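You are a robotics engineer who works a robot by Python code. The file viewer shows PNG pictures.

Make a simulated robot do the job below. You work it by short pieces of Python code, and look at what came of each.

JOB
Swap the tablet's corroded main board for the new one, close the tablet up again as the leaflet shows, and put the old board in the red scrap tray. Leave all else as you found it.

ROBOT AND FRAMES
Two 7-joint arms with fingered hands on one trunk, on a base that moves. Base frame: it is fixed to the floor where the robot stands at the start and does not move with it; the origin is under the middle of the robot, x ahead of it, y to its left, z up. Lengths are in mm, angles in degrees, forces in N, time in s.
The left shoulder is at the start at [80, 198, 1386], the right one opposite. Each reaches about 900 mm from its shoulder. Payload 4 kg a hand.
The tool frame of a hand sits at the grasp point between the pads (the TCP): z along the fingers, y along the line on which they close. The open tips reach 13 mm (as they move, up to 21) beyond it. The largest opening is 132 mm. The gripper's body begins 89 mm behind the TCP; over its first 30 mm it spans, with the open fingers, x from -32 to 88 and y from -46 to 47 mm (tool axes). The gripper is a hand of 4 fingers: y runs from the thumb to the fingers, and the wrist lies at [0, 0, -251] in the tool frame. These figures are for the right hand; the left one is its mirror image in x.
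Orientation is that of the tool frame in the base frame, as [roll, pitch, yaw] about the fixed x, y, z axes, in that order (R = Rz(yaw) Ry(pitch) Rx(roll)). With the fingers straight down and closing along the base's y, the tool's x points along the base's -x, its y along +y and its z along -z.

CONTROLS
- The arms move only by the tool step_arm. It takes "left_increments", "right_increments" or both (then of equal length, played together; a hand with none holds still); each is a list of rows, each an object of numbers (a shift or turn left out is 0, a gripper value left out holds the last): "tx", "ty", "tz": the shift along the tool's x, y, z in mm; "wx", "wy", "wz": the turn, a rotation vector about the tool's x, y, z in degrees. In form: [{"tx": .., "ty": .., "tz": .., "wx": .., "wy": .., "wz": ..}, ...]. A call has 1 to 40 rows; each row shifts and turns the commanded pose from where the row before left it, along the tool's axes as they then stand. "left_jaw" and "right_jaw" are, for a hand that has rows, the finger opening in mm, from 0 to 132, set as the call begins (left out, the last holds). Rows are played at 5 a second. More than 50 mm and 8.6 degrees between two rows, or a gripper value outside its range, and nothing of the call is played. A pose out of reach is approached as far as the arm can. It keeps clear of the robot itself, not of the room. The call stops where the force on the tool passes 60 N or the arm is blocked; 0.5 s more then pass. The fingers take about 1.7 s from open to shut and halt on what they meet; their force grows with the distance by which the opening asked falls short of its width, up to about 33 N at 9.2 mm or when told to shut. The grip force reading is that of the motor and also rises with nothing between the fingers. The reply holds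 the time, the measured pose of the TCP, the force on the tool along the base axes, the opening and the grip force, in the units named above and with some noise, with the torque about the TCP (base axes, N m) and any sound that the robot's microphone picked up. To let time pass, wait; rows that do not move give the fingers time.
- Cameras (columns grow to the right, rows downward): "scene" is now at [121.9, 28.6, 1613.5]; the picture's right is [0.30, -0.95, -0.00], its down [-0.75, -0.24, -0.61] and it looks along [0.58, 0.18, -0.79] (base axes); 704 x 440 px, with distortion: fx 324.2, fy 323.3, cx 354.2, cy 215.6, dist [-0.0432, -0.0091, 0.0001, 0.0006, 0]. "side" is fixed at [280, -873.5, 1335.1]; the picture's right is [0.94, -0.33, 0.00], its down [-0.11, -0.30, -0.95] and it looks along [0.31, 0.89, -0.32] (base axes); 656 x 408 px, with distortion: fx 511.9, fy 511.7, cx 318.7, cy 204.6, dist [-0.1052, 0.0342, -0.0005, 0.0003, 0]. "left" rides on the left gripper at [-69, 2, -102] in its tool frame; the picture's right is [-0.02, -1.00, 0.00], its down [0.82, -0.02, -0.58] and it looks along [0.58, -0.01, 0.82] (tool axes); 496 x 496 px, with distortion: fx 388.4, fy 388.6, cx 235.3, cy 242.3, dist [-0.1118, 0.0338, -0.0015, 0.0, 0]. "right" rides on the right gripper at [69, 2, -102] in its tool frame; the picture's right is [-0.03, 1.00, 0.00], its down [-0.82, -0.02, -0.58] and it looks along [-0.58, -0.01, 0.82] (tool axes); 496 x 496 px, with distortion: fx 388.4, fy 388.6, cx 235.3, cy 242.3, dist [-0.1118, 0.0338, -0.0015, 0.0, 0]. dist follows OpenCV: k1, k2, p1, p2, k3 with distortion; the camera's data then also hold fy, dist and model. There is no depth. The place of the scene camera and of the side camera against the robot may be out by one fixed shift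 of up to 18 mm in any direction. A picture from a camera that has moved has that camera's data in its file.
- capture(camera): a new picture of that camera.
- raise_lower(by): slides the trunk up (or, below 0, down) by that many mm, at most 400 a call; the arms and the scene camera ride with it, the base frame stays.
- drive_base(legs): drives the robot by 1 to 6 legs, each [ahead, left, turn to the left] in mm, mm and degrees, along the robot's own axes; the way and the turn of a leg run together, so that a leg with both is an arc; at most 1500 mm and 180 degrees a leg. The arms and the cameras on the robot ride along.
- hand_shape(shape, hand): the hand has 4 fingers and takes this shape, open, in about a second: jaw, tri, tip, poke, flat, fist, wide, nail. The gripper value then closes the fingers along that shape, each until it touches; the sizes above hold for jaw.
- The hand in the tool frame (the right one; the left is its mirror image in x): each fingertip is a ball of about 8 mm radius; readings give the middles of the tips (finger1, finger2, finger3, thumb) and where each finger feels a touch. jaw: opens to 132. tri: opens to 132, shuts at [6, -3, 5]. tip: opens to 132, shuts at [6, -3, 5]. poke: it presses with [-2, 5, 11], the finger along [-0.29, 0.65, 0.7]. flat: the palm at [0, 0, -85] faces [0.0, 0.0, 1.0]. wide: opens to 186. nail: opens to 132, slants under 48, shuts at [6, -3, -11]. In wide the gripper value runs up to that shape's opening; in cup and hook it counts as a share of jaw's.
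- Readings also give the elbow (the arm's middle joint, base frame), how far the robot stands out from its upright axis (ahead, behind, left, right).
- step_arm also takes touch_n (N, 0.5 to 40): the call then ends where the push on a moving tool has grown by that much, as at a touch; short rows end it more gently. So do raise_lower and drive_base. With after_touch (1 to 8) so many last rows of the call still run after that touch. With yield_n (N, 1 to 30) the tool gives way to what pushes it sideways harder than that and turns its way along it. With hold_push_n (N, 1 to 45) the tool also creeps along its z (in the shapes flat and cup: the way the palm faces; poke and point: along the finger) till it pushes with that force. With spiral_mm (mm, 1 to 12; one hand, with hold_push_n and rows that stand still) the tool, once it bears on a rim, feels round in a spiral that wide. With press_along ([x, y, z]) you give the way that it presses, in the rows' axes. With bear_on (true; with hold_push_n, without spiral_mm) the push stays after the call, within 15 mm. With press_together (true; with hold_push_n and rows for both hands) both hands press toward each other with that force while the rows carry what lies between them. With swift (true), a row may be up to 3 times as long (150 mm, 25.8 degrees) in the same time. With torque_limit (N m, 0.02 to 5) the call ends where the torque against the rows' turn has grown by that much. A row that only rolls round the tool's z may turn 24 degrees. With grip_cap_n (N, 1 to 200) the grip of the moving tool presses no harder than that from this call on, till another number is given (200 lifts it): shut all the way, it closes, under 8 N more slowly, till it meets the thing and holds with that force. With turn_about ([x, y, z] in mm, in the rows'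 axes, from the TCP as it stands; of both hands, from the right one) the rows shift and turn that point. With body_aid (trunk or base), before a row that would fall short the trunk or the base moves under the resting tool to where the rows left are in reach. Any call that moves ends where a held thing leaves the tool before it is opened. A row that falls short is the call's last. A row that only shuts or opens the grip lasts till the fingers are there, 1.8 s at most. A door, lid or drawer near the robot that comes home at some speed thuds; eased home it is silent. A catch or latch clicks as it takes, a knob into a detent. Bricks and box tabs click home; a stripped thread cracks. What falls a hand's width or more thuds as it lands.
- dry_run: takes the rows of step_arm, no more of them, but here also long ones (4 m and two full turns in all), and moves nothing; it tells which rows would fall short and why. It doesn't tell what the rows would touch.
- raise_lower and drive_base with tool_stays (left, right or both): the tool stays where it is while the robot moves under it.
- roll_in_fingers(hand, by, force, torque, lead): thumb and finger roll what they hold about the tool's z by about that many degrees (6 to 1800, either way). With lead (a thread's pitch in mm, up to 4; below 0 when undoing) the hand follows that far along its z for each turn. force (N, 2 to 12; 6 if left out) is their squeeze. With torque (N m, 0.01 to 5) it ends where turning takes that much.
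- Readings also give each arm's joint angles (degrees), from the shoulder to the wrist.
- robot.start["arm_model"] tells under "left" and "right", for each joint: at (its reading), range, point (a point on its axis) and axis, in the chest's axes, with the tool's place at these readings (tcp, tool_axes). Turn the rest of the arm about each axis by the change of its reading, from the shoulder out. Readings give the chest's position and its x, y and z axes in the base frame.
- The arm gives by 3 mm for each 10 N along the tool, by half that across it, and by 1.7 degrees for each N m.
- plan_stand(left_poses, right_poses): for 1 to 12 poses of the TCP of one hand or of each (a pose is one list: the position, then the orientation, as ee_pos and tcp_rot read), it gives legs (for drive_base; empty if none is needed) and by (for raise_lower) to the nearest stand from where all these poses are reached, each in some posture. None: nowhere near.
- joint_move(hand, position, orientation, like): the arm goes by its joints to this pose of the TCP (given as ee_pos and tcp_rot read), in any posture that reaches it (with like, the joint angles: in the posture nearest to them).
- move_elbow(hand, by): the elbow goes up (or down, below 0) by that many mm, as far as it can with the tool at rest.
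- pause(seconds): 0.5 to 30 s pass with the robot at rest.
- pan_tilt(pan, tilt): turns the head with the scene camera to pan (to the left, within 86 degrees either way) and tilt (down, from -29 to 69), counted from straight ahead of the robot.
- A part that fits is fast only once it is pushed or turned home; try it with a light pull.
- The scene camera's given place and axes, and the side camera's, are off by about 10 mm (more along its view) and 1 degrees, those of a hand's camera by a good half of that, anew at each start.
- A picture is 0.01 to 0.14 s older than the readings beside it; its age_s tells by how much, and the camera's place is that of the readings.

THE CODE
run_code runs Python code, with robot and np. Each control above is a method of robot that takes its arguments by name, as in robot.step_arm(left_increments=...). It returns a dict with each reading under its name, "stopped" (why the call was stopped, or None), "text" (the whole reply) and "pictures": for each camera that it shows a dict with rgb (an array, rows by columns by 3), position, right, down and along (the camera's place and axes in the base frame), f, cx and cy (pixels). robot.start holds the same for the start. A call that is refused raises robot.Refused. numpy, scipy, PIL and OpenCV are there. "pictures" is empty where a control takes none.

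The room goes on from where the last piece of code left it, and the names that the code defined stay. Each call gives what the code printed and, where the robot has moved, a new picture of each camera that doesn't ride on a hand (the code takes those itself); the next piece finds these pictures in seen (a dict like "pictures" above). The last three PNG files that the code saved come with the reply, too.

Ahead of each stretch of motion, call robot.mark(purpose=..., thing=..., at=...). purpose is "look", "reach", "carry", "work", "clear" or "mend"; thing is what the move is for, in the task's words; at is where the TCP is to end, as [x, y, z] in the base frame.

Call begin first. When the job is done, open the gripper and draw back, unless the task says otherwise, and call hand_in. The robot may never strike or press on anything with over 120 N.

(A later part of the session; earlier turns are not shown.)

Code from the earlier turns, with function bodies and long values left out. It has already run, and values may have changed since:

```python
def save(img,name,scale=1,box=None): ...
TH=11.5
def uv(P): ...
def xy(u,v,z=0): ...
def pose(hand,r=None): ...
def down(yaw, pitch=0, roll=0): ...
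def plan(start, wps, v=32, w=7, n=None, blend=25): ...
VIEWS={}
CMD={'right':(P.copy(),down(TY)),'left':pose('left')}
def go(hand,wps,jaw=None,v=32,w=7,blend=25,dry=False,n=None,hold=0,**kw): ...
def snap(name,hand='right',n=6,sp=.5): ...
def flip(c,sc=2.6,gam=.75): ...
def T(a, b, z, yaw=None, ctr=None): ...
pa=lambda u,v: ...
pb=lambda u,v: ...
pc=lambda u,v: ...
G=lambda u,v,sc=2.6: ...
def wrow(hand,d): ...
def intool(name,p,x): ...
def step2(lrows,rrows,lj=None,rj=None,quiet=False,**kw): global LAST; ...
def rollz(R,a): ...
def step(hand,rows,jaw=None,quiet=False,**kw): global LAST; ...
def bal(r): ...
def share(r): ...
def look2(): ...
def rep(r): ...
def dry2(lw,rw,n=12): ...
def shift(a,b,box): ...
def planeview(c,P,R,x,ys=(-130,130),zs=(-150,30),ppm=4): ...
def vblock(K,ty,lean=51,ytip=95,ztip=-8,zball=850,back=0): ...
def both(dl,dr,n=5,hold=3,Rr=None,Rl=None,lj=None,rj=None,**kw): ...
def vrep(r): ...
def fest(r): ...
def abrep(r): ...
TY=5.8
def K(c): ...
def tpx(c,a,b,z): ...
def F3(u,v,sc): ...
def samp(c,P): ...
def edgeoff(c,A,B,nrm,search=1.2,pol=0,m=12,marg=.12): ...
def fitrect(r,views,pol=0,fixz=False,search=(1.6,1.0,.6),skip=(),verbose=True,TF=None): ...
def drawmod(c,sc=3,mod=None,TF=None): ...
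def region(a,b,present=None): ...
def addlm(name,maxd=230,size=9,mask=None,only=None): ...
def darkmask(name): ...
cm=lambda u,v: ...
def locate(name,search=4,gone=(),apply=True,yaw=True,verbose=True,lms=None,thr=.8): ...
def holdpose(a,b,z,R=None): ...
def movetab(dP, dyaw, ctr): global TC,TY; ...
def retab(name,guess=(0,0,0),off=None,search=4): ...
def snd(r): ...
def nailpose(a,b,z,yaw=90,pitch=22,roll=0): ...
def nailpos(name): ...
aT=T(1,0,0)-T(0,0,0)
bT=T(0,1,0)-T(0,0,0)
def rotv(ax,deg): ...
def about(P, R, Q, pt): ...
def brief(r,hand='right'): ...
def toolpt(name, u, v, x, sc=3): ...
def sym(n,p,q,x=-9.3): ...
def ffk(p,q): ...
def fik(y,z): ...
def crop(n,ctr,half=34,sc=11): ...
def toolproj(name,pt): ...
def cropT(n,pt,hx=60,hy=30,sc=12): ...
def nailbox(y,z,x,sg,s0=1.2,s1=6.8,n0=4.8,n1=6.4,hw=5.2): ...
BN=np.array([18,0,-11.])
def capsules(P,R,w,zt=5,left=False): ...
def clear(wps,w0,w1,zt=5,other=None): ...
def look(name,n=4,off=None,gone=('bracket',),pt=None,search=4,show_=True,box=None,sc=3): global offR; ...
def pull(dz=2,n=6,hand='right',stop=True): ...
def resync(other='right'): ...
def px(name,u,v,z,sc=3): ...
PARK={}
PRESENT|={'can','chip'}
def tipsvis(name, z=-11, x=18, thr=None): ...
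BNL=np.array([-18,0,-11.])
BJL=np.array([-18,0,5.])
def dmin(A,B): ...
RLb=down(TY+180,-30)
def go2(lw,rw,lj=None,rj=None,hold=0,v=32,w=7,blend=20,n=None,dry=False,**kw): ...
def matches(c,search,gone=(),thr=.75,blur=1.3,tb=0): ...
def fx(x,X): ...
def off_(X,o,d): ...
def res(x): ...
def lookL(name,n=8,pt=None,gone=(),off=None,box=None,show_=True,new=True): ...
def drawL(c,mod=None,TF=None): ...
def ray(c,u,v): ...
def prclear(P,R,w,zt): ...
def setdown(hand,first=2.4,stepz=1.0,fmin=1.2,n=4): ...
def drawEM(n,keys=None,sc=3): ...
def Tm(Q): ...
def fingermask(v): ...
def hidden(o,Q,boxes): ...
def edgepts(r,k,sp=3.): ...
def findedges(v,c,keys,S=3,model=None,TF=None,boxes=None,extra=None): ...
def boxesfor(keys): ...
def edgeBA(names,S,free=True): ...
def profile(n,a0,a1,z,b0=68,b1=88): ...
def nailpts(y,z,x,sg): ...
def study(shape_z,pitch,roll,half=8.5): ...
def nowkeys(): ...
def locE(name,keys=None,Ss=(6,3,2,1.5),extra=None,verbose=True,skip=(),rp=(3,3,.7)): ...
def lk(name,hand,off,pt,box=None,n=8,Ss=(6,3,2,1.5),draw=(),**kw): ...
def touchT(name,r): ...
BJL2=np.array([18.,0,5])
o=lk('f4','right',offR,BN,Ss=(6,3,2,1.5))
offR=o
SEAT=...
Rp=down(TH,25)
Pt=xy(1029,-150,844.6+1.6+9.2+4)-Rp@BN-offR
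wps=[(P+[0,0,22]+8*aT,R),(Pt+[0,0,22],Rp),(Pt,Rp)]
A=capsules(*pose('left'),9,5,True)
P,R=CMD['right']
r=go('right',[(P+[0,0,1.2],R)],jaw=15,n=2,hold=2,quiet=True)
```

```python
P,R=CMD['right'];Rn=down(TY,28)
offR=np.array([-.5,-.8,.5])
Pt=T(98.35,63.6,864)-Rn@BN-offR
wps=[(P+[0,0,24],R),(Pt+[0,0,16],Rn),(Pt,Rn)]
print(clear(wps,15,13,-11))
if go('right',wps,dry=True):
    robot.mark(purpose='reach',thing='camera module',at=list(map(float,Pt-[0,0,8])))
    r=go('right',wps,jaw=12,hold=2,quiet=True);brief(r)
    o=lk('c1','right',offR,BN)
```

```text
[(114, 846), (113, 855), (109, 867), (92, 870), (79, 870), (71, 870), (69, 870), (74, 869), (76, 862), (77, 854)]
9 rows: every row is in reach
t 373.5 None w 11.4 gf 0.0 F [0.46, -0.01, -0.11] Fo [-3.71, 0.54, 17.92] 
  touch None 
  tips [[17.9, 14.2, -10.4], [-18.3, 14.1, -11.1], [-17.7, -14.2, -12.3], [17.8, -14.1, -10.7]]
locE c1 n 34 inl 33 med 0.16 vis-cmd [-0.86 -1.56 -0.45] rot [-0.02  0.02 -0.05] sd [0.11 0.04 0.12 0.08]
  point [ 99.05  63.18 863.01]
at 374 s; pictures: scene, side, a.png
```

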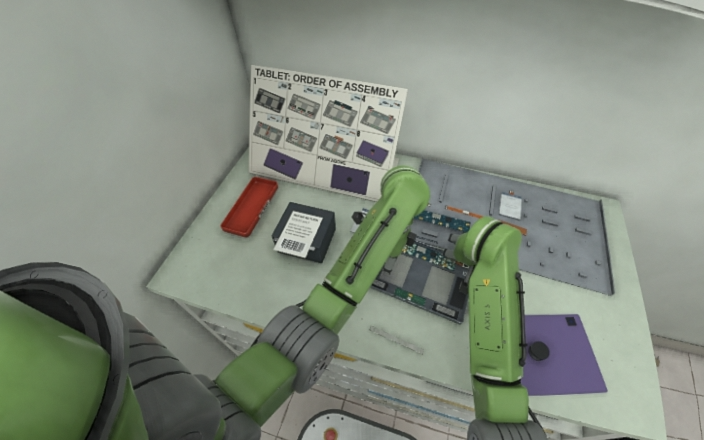

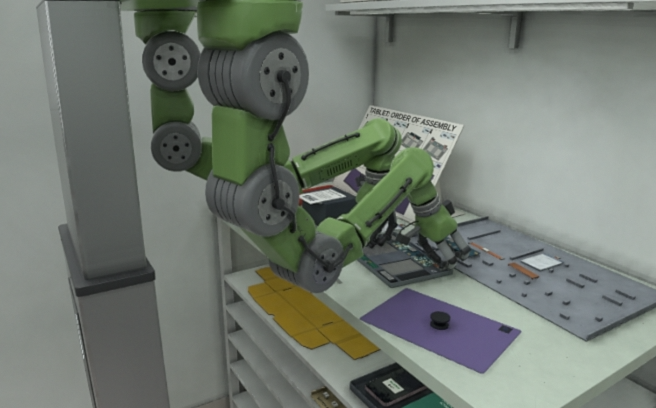

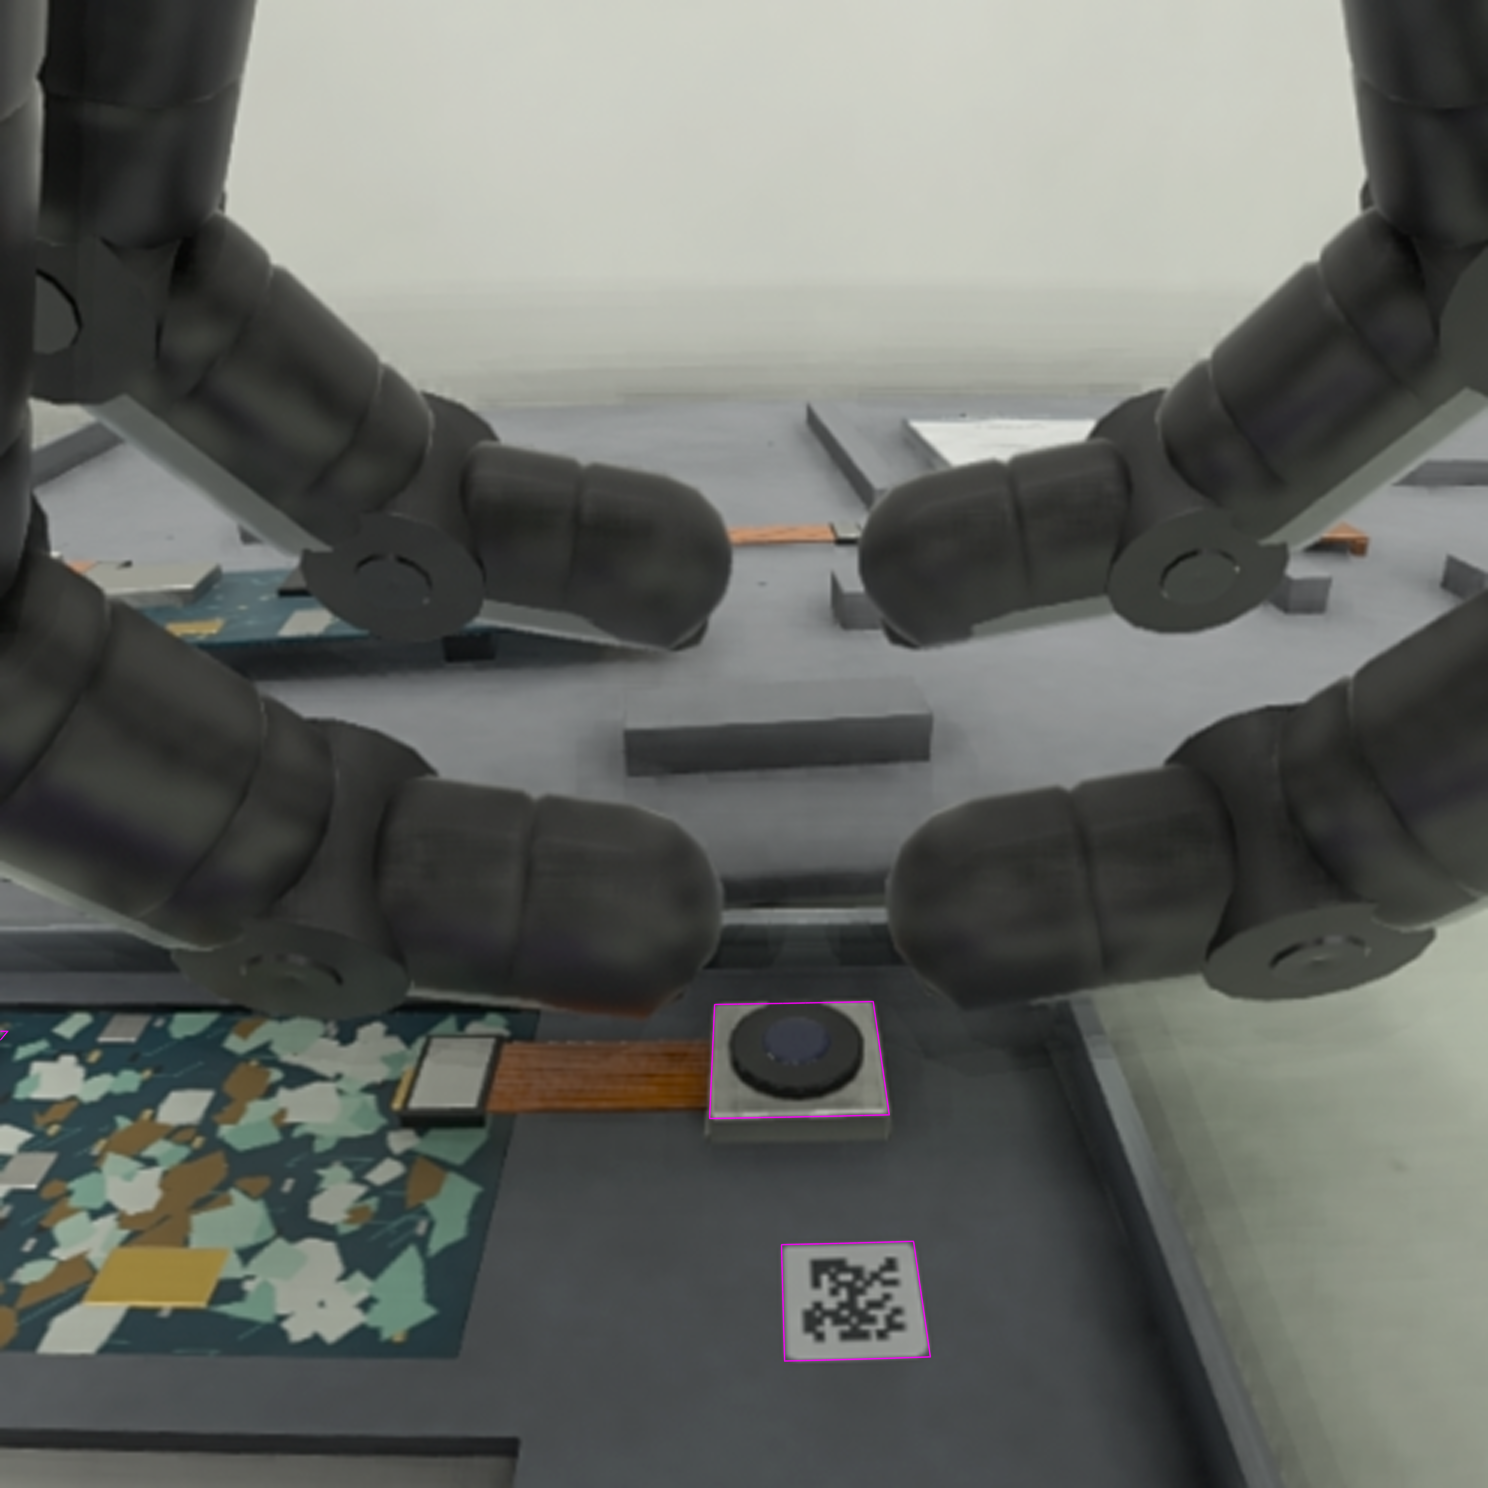

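```python
offR=o;P,R=CMD['right']
r=go('right',[(P-0.8*aT+[0,0,-8.0],R)],n=4,hold=3,quiet=True);brief(r)
o=lk('c2','right',offR+[0,0,.5],BN,box=(300,650,1400,1450));touchT('c2',r)
```

```text
t 375.0 None w 11.7 gf 0.1 F [-0.19, -0.32, 1.1] Fo [-2.79, 0.71, 17.35] 
  touch [None, None, None, [21.9, -24.4, -7.9]] 
  tips [[17.9, 14.2, -10.4], [-18.3, 14.1, -11.1], [-17.7, -14.2, -12.3], [17.8, -14.1, -10.7]]
locE c2 n 33 inl 33 med 0.16 vis-cmd [-1.36 -1.41  0.72] rot [-0.02  0.04  0.08] sd [0.1  0.06 0.11 0.09]
  point [ 98.1   62.69 856.22]
   touch at [122.5  60.7 851.7]
at 375 s; pictures: scene, side, a.png
```

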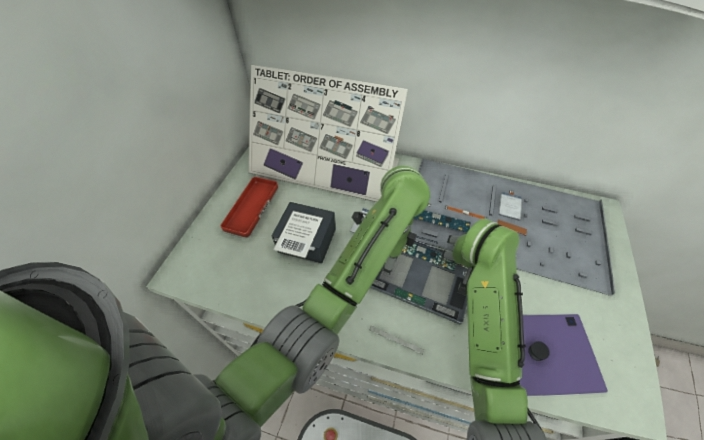

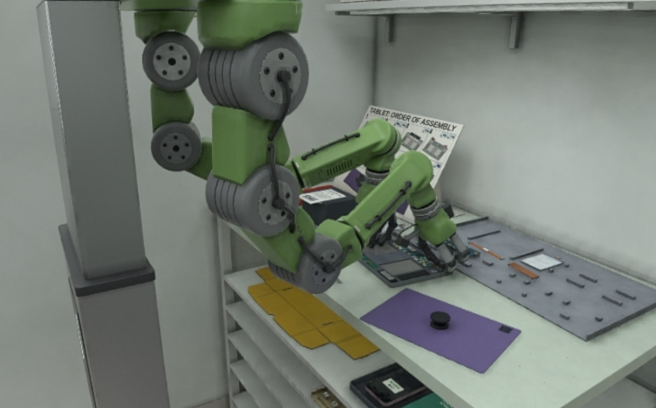

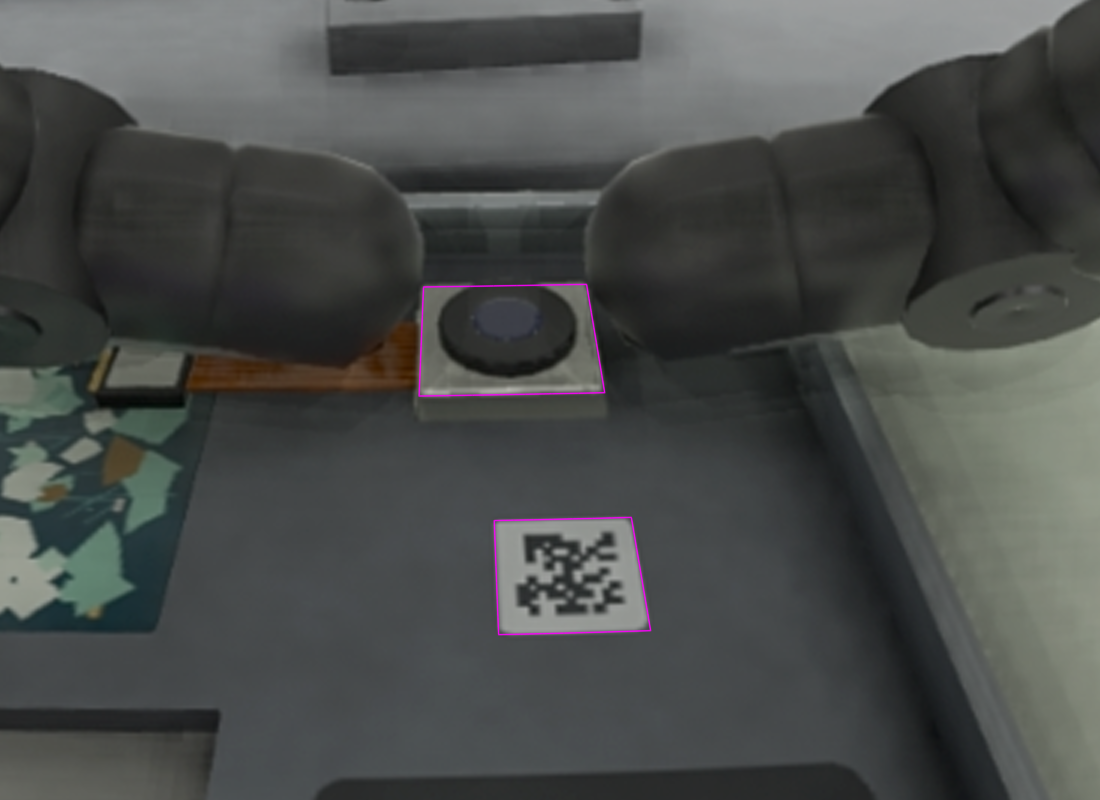

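```python
offR=o;P,R=CMD['right']
r=go('right',[(P+0.2*aT+0.4*bT+[0,0,-1.3],R)],jaw=0,n=1,hold=6,quiet=True,grip_cap_n=14);brief(r)
o=lk('c3','right',offR+[0,0,1],BN,box=(300,650,1400,1450),Ss=(3,2,1.5));touchT('c3',r)
```

```text
t 376.5 None w 3.4 gf 14.5 F [-0.32, -0.77, 3.76] Fo [-2.88, 1.03, 17.0] 
  touch [[21.4, 6.8, -3.1], None, None, [22.2, -7.7, -4.5]] 
  tips [[17.9, 11.8, -10.8], [-18.4, 6.3, -11.7], [-18.4, -6.4, -11.7], [17.5, -11.9, -12.0]]
locE c3 n 33 inl 32 med 0.13 vis-cmd [-2.01 -1.46  1.76] rot [-0.01  0.03  0.05] sd [0.1  0.06 0.11 0.09]
  point [ 98.29  62.44 855.96]
   touch at [ 91.5  63.1 847.4]
   touch at [106.   61.8 848.3]
at 377 s; pictures: scene, side, a.png
```

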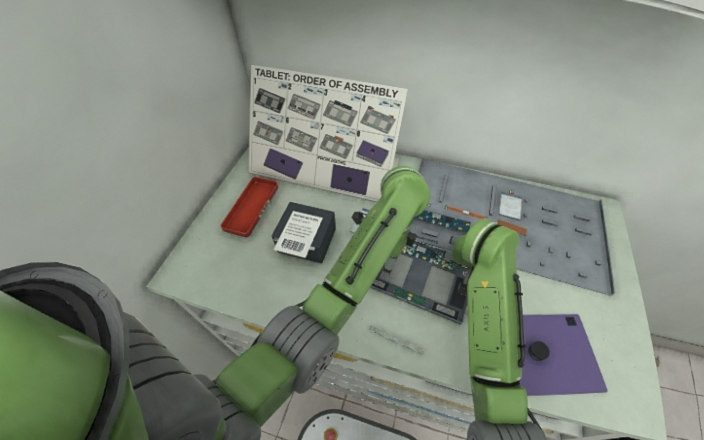

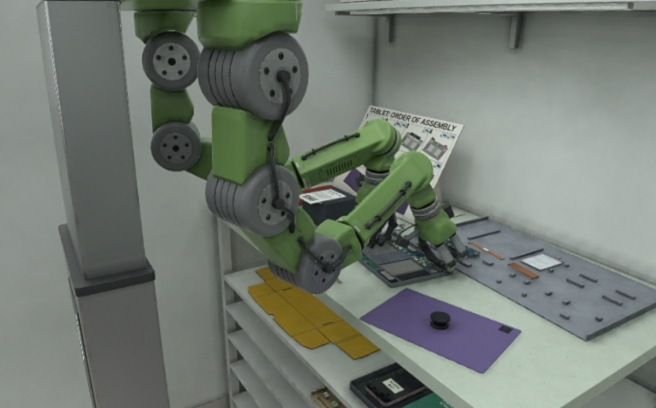

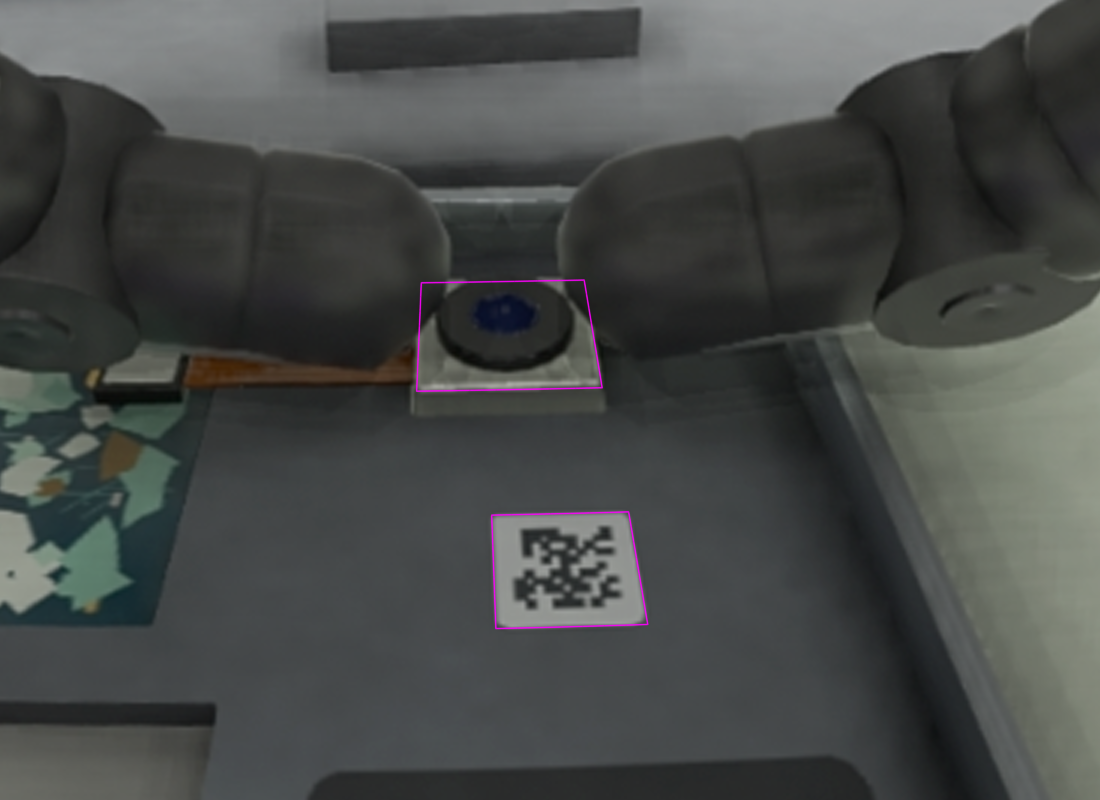

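```python
SEAT['cam']=(VIEWS['c3']['P'].copy(),VIEWS['c3']['R'].copy())
robot.mark(purpose='work',thing='camera module (unplug and lift out)',at=list(map(float,CMD['right'][0]+[0,0,8])))
r=pull(2.5,4,'right')
snap('c4','right',6);VIEWS['c4']['P']=VIEWS['c4']['P0']+offR-[0,0,.7];save(flip(VIEWS['c4'],3),'a.png',1,(300,650,1400,1450))
```

```text
z+2.5 t 377.2 None w 2.8 gf 14.4 F [-1.26, 1.93, -0.57] Fo [-3.17, 0.02, 17.08] 
  touch [[21.6, 6.5, -2.9], None, None, [21.4, -7.2, -3.5]] 
  tips [[17.9, 11.8, -10.8], [-18.4, 6.3, -11.7], [-18.4, -6.4, -11.7], [17.5, -11.9, -12.0]]
  z+5.0 t 377.9 None w 2.2 gf 13.7 F [0.06, -0.06, 0.41] Fo [-3.87, 1.19, 17.94] 
  touch [[21.2, 6.7, -1.9], None, None, [22.1, -7.1, -2.5]] 
  tips [[17.9, 11.8, -10.8], [-18.4, 6.3, -11.7], [-18.4, -6.4, -11.7], [17.5, -11.9, -12.0]]
  >> heard: pop
at 378 s; pictures: scene, side, a.png
```

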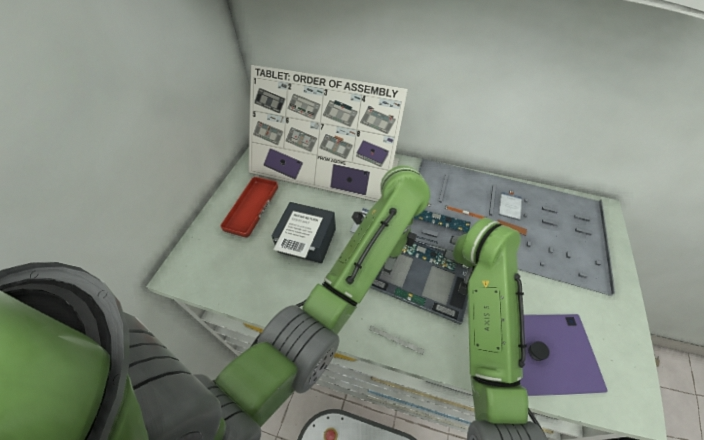

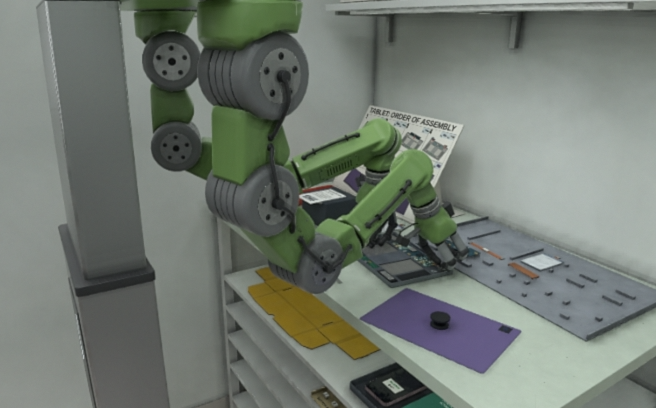

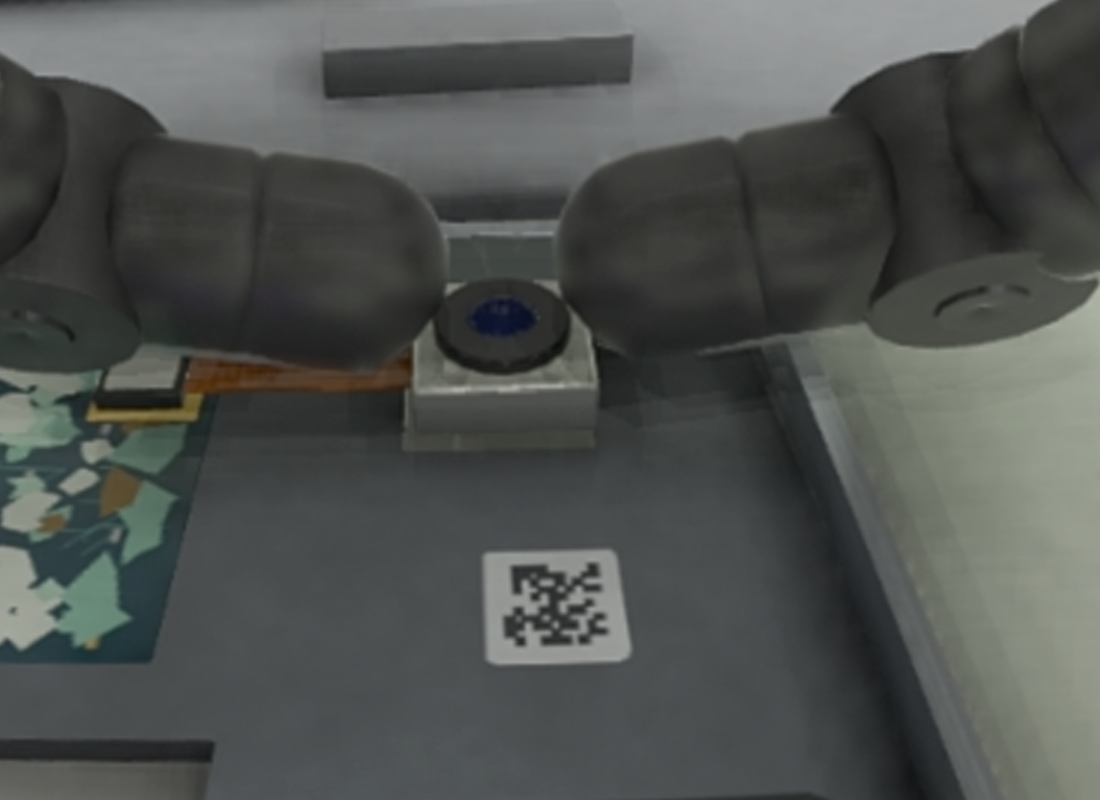

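```python
PRESENT.discard('cam')
P,R=CMD['right'];offR=np.array([-1.3,-1.4,.3])
zs=855.96-(844.0-840.9)
Pt=xy(848,-255,zs+4)-R@BN-offR
wps=[(P+[0,0,16],R),(Pt+[0,0,19],R),(Pt,R)]
if go('right',wps,dry=True):
    robot.mark(purpose='carry',thing='camera module (park on the table)',at=list(map(float,Pt-[0,0,4])))
    r=go('right',wps,v=24,hold=2,quiet=True);brief(r)
    snap('ca_0','right',6);save(flip(VIEWS['ca_0'],3),'a.png')
```

```text
6 rows: every row is in reach
t 380.4 None w 2.6 gf 13.9 F [-0.16, 0.17, -0.1] Fo [-2.49, 1.01, 17.56] 
  touch [[21.2, 8.2, -2.0], None, None, [22.2, -7.4, -3.3]] 
  tips [[17.9, 11.8, -10.8], [-18.4, 6.3, -11.7], [-18.4, -6.4, -11.7], [18.0, -12.2, -9.2]]
at 380 s; pictures: scene, side, a.png
```

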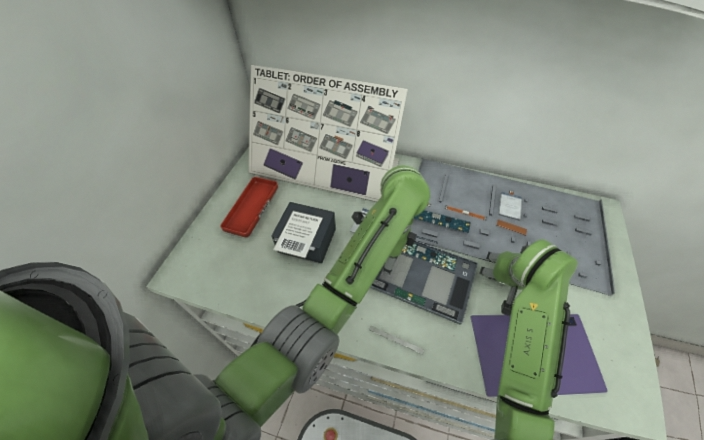

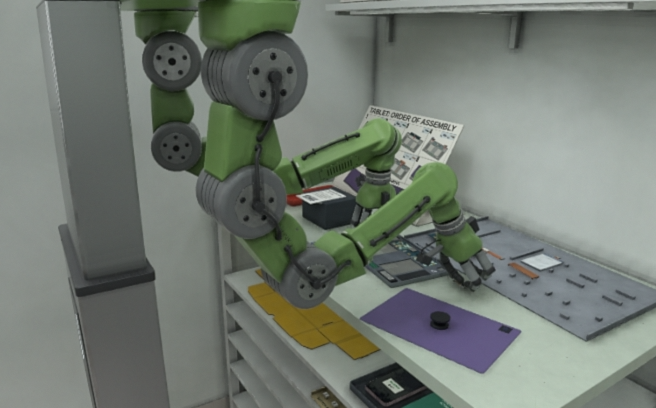

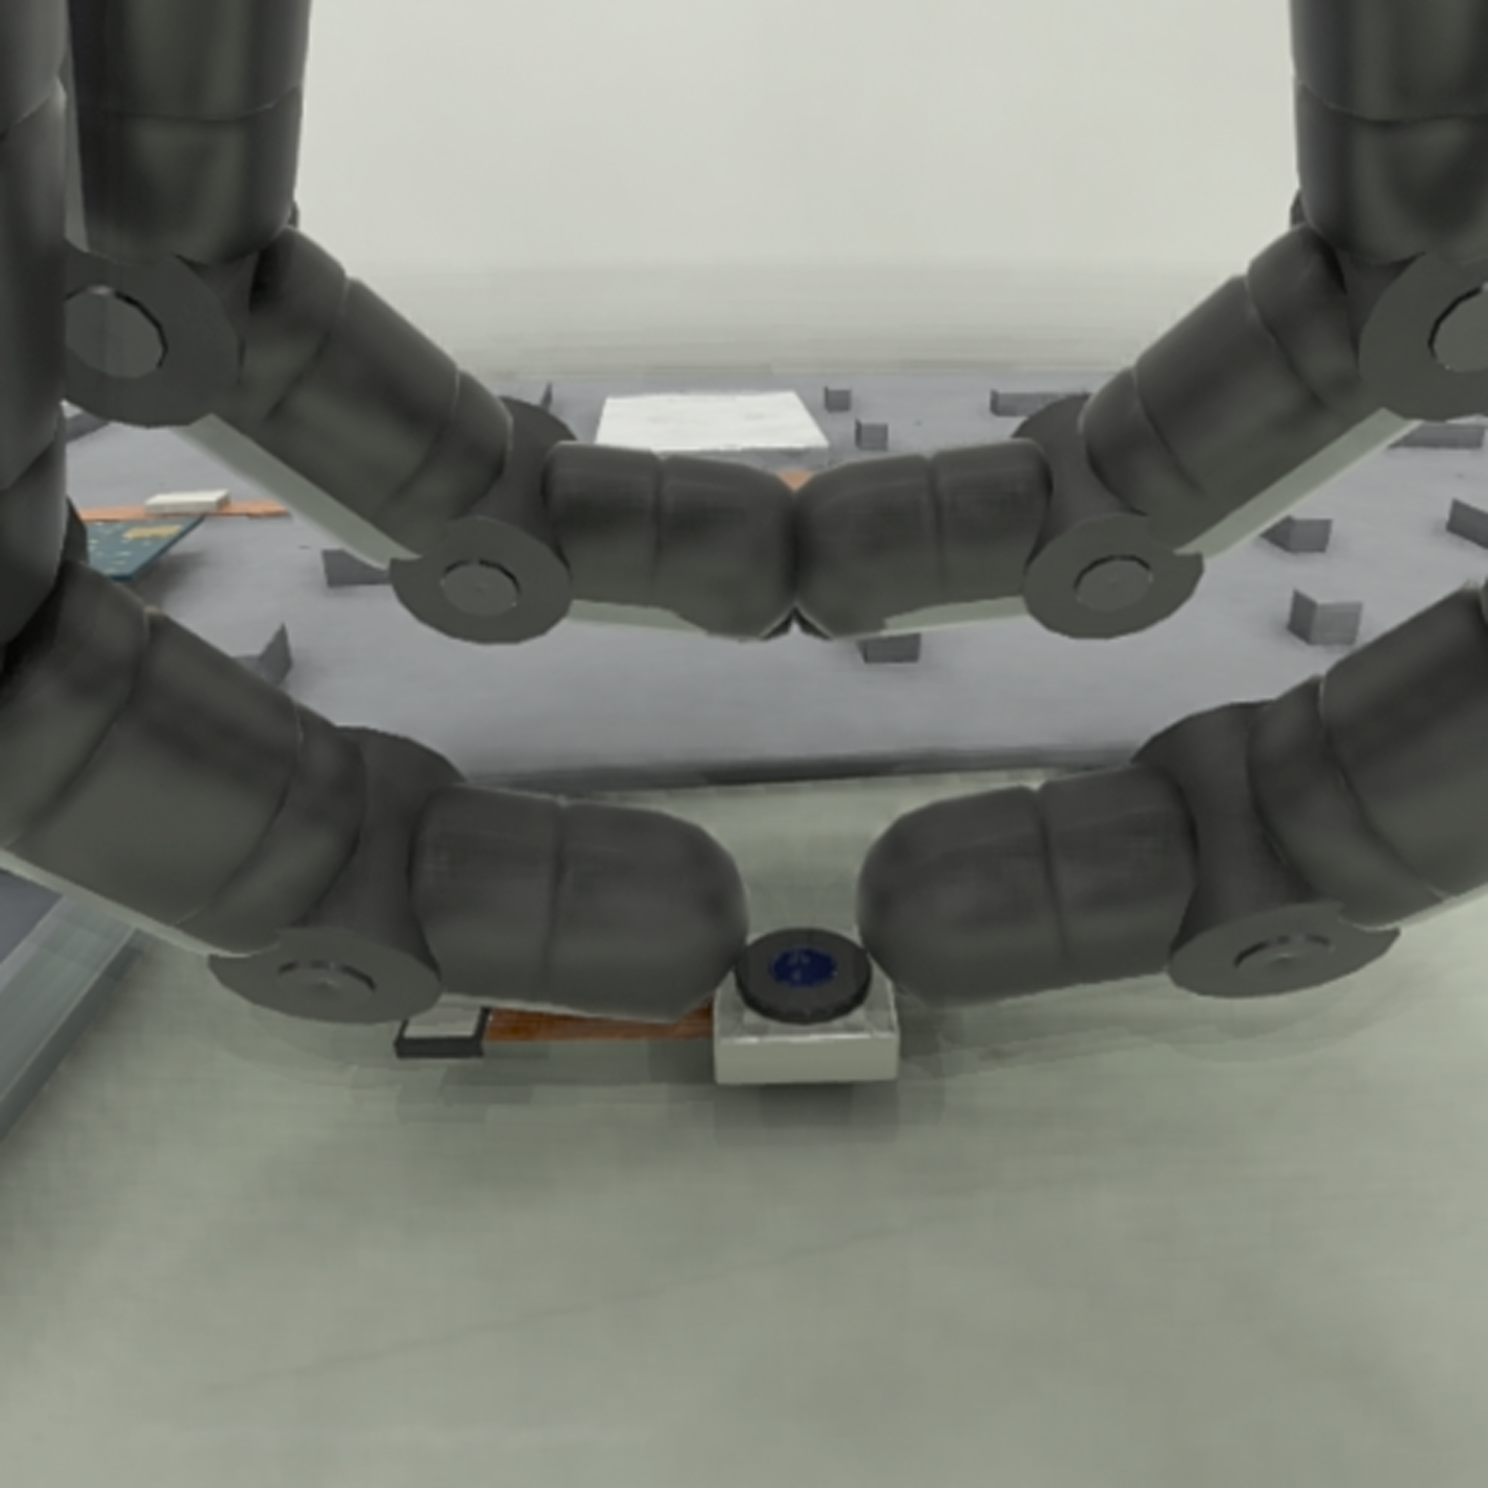

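```python
r=setdown('right',first=3.2,stepz=1.0,fmin=0.9,n=5)
snap('ca_park0','right',6);PARK['cam']=(CMD['right'][0].copy(),CMD['right'][1].copy())
P,R=CMD['right'];print(uv(P+offR+R@BN))
robot.mark(purpose='clear',thing='camera module',at=list(map(float,P+[0,0,2])))
r=go('right',[(P+[0,0,1.0],R)],jaw=13,n=2,hold=2,quiet=True);brief(r)
snap('ca_park','right',6);save(flip(VIEWS['ca_park'],3),'a.png',1,(200,700,1300,1250))
Pb=T(-14.3,61,854.2)-RLb@BNL;A=capsules(Pb,RLb,21,-11,True)
for az,pit in[(0,25),(0,5),(30,20),(45,25),(60,20),(84,20),(84,5)]:
    Rr=down(TY+az,pit);best=None
    for a in np.arange(35,112,5):
        for b in np.arange(-45,31,5):
            B=capsules(T(a,b,853.5)-Rr@BN,Rr,6,-11);d=dmin(A,B)
            if d>12:
                F=min((17*(122-a)+250)/136,(17*(b+81)+160)/143)
                if best is None or F>best[0]:best=(round(F,1),a,b,round(d))
    print(az,pit,best)
```

```text
down 0 [0.05, 0.0, -0.25] [[21.4, 6.4, -1.7], None, None, [21.9, -7.5, -3.1]]
  down 1 [-0.04, 0.38, 2.49] [[21.1, 6.5, -2.0], None, None, [22.8, -6.8, -2.9]]
[ 848.   -255.    852.66]
t 384.6 None w 12.2 gf 0.0 F [-0.25, 0.0, 1.33] Fo [-2.64, 0.94, 17.26] 
  touch [[22.9, 13.6, -2.0], None, None, None] 
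  tips [[18.7, 17.9, -8.9], [-17.8, 10.2, -12.4], [-17.7, -11.4, -11.3], [17.6, -16.1, -11.2]]
0 25 (np.float64(7.7), np.int64(75), np.int64(-25), 15)
0 5 (np.float64(5.8), np.int64(90), np.int64(-30), 13)
30 20 (np.float64(7.7), np.int64(75), np.int64(-5), 12)
45 25 (np.float64(7.7), np.int64(75), np.int64(-20), 12)
60 20 (np.float64(7.7), np.int64(75), np.int64(-20), 12)
84 20 (np.float64(6.6), np.int64(80), np.int64(-35), 15)
84 5 (np.float64(5.4), np.int64(90), np.int64(-45), 13)
at 385 s; pictures: scene, side, a.png
```

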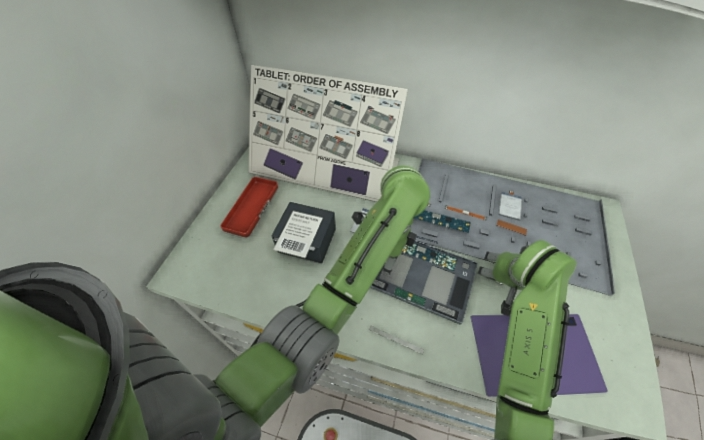

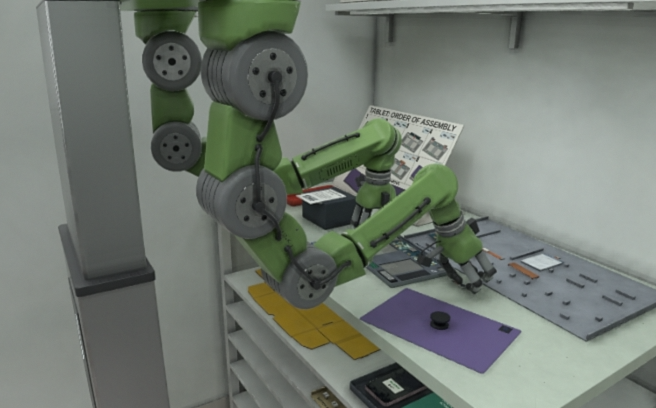

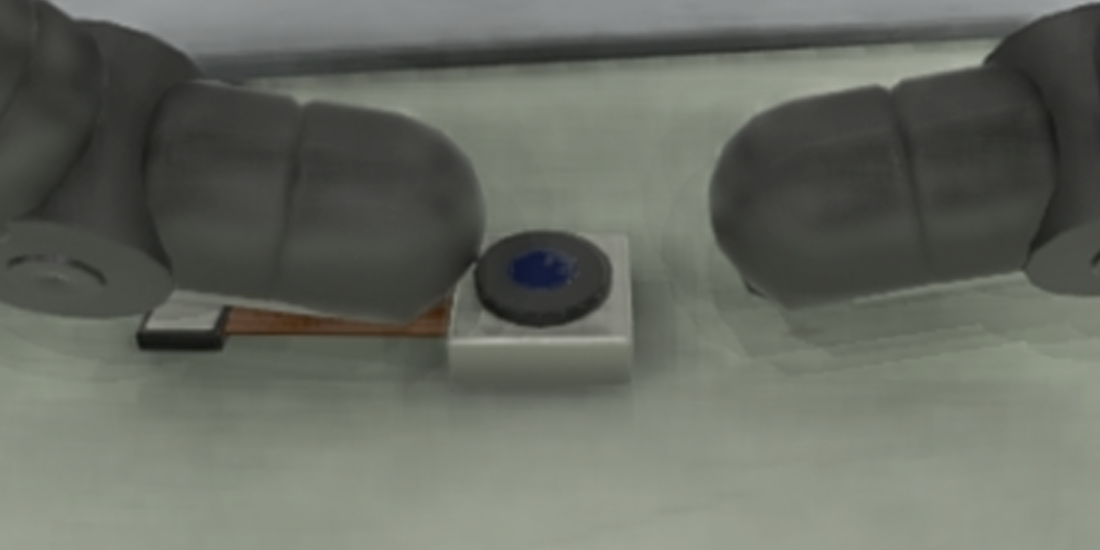

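```python
Pb=T(-14.3,61,854.2)-Rn@BN;B=capsules(Pb,Rn,21,-11)
for az,pit in[(90,4.5),(90,-10),(90,-20),(110,-10),(70,-10),(60,-20),(45,-20),(120,-20)]:
    Rl=down(TY+az,pit);best=None;pt=BJL2 if pit>0 else BJL
    for a in np.arange(-112,-50,4):
        for b in np.arange(-45,50,5):
            Pl=T(a,b,855)-Rl@pt
            A=capsules(Pl,Rl,9,5,True);d=dmin(A,B)
            if d>8:
                F=min((20*(122+a)+250)/108,(20*(b+81)+160)/143)
                if best is None or F>best[0]:best=(round(F,1),int(a),int(b),round(d),round(prclear(Pl,Rl,9,5)))
    print(az,pit,best)
A=capsules(*pose('left'),9,5,True)
for az,pit in[(0,28),(0,20),(0,12)]:
    R_=down(TY+az,pit);print(az,pit,dmin(A,capsules(T(-14.3,61,854.2)-R_@BN,R_,21,-11)))
```

```text
90 4.5 (np.float64(5.6), -104, 45, 10, 53)
90 -10 (np.float64(6.4), -100, -40, 9, 40)
90 -20 (np.float64(8.3), -88, -30, 8, 29)
110 -10 (np.float64(6.4), -100, -40, 10, 42)
70 -10 (np.float64(6.4), -100, -40, 8, 46)
60 -20 (np.float64(7.9), -92, -30, 9, 41)
45 -20 (np.float64(7.6), -92, -35, 8, 56)
120 -20 (np.float64(8.6), -88, -25, 10, 37)
0 28 -33.25076537199529
0 20 -33.03579948873329
0 12 -23.397456959277648
at 385 s; pictures: none, as the robot has not moved
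```

```python
RLh=down(TY+90,-20)
offL=np.array([2.4,1.2,3.8]);offR=np.array([-.8,-1.3,0.])
Ph=T(-91,-32,846.15+10.2)-RLh@BJL
Pb=T(-14.3,60,854.2+8)-Rn@BN
Pl,Rl=CMD['left'];Pr,Rr=CMD['right']
lw=[(Pl+[0,0,20],Rl),(Ph-offL+[0,0,10],RLh),(Ph-offL+[0,0,0],RLh)]
rw=[(Pr+[0,0,22],Rr),(Pb-offR+[0,0,12],Rn),(Pb-offR,Rn)]
pl=plan(CMD['left'],lw,n=11,blend=20);pr=plan(CMD['right'],rw,n=11,blend=20)
print([(round(dmin(capsules(a[0]+offL,a[1],9,5,True),capsules(b[0],b[1],21,-11))),round((capsules(a[0]+offL,a[1],9,5,True)[:80,2]).min()-10)) for a,b in zip(pl,pr)])
if go2(lw,rw,dry=True,n=11):
    robot.mark(purpose='reach',thing='corroded main board (right hand); left hand steadies the frame',at=list(map(float,Pb-[0,0,8])))
    r=go2(lw,rw,rj=21,n=11,hold=2);brief(r,'left');brief(r,'right')
    o=lk('b1','right',offR,BN)
```

```text
[(164, 836), (164, 841), (159, 848), (143, 853), (122, 856), (97, 857), (73, 857), (50, 857), (31, 856), (15, 854), (10, 851), (10, 846)]
11 rows every row is in reach
left fingertips at the last pose, as now bent (base frame): [[759.0, 185.0, 855.0], [761.0, 151.0, 867.0], [786.0, 153.0, 867.0], [784.0, 188.0, 854.0]]
right fingertips at the last pose, as now bent (base frame): [[869.0, 136.0, 861.0], [900.0, 132.0, 880.0], [902.0, 111.0, 88
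t 388.5 None w 7.8 gf 0.1 F [0.2, 0.12, 3.65] Fo [0.44, 0.04, -0.21] 
  touch [[-23.2, 11.6, 14.6], None, None, [-23.1, -13.1, 14.9]] 
  tips [[-17.4, 12.0, 4.5], [18.1, 13.0, 4.5], [17.7, -13.0, 4.6], [-17.2, -12.2, 6.5]]
t 388.5 None w 20.4 gf 0.0 F [0.44, 0.04, -0.21] Fo [0.2, 0.12, 3.65] 
  touch None 
  tips [[17.9, 19.2, -11.0], [-17.9, 18.7, -11.0], [-18.5, -19.5, -11.2], [17.9, -18.6, -11.2]]
locE b1 n 60 inl 50 med 0.25 vis-cmd [-0.26 -1.47  0.01] rot [-0.08  0.06 -0.14] sd [0.06 0.03 0.08 0.08]
  point [-14.14  60.52 862.23]
at 388 s; pictures: scene, side, a.png
```

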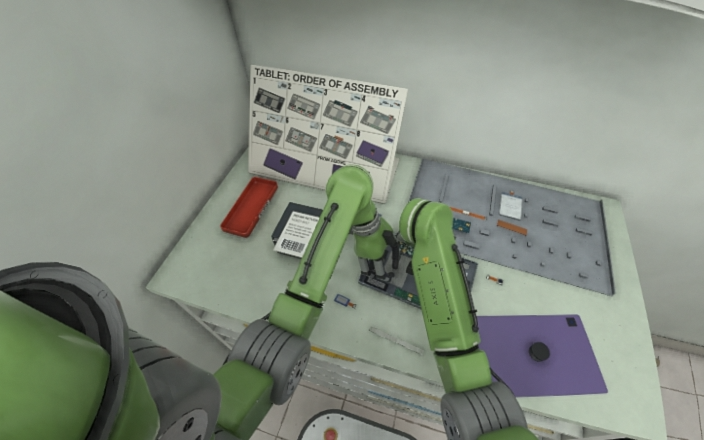

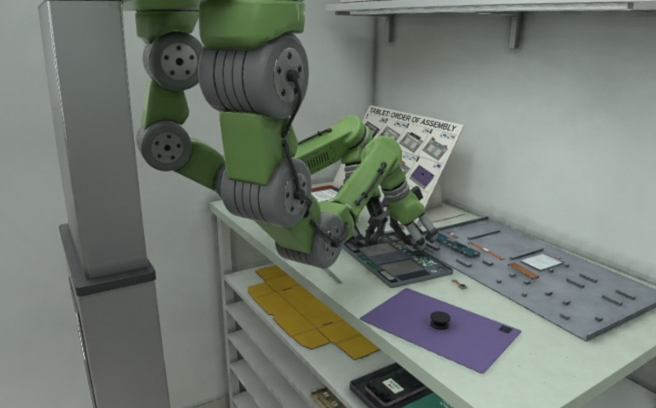

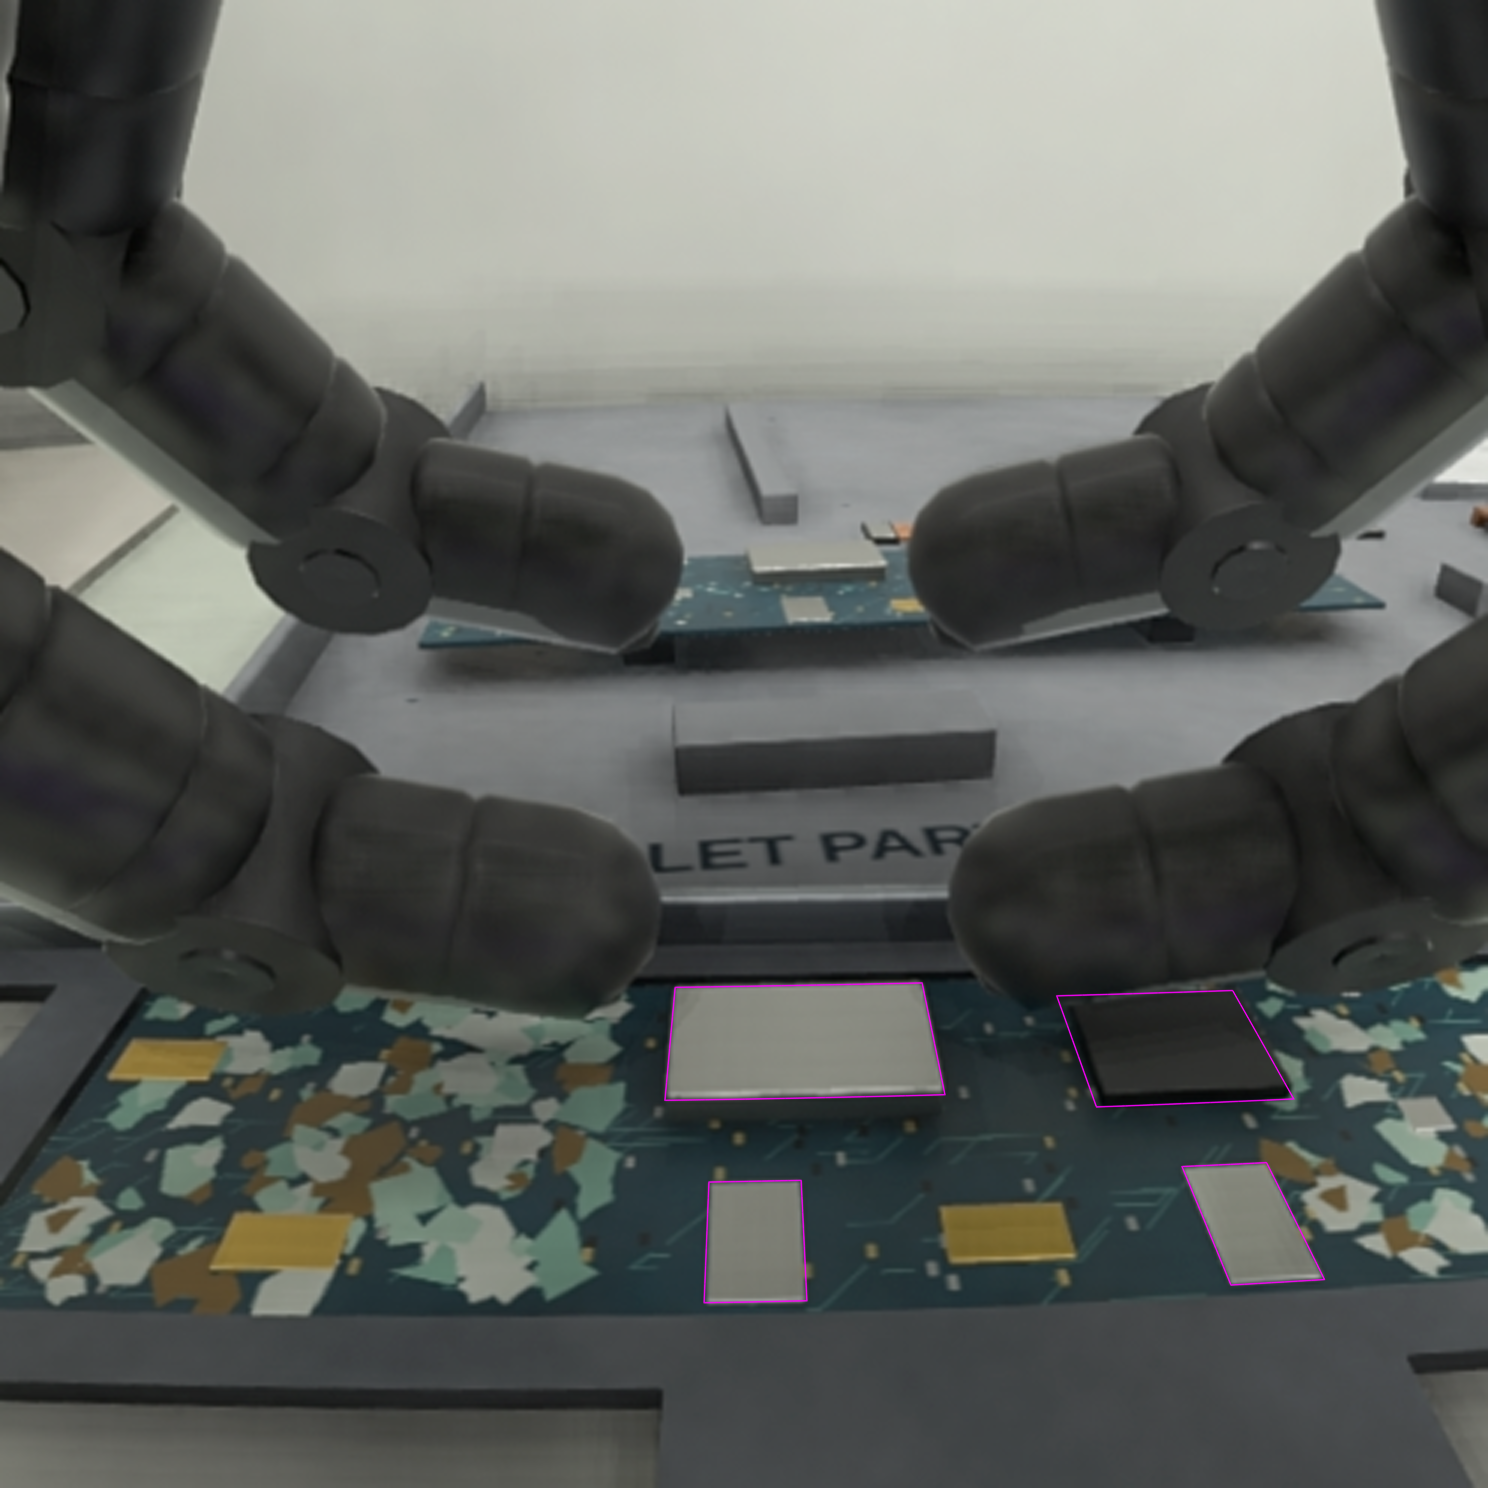

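```python
offR=o
r=both([0,0,-7.5],-0.2*aT-0.2*bT+[0,0,-9.3],n=5,hold=2,quiet=True);brief(r,'left');brief(r,'right')
o=lk('b2','right',offR+[0,0,1],BN,box=(200,650,1400,1450));touchT('b2',r)
```

```text
t 390.7 None w 9.3 gf 0.1 F [-3.21, -1.29, 18.71] Fo [-0.1, 0.13, 0.49] 
  touch [[-23.8, 10.8, 13.7], None, None, [-22.3, -14.4, 14.2]] 
  tips [[-17.4, 12.0, 4.5], [18.1, 13.0, 4.5], [17.7, -13.0, 4.6], [-18.0, -12.0, 5.4]]
t 390.7 None w 20.6 gf 0.1 F [-0.1, 0.13, 0.49] Fo [-3.21, -1.29, 18.71] 
  touch [[23.0, 13.4, -3.1], None, None, [22.5, -14.0, -2.9]] 
  tips [[17.9, 19.2, -11.0], [-17.9, 18.7, -11.0], [-18.5, -19.5, -11.2], [17.9, -18.6, -11.2]]
locE b2 n 48 inl 37 med 0.34 vis-cmd [-0.56 -1.61  0.71] rot [-0.1   0.13 -0.13] sd [0.08 0.05 0.08 0.09]
  point [-14.24  60.02 853.62]
   touch at [-27.6  59.3 844.3]
   touch at [ -0.2  59.8 844.4]
at 391 s; pictures: scene, side, a.png
```

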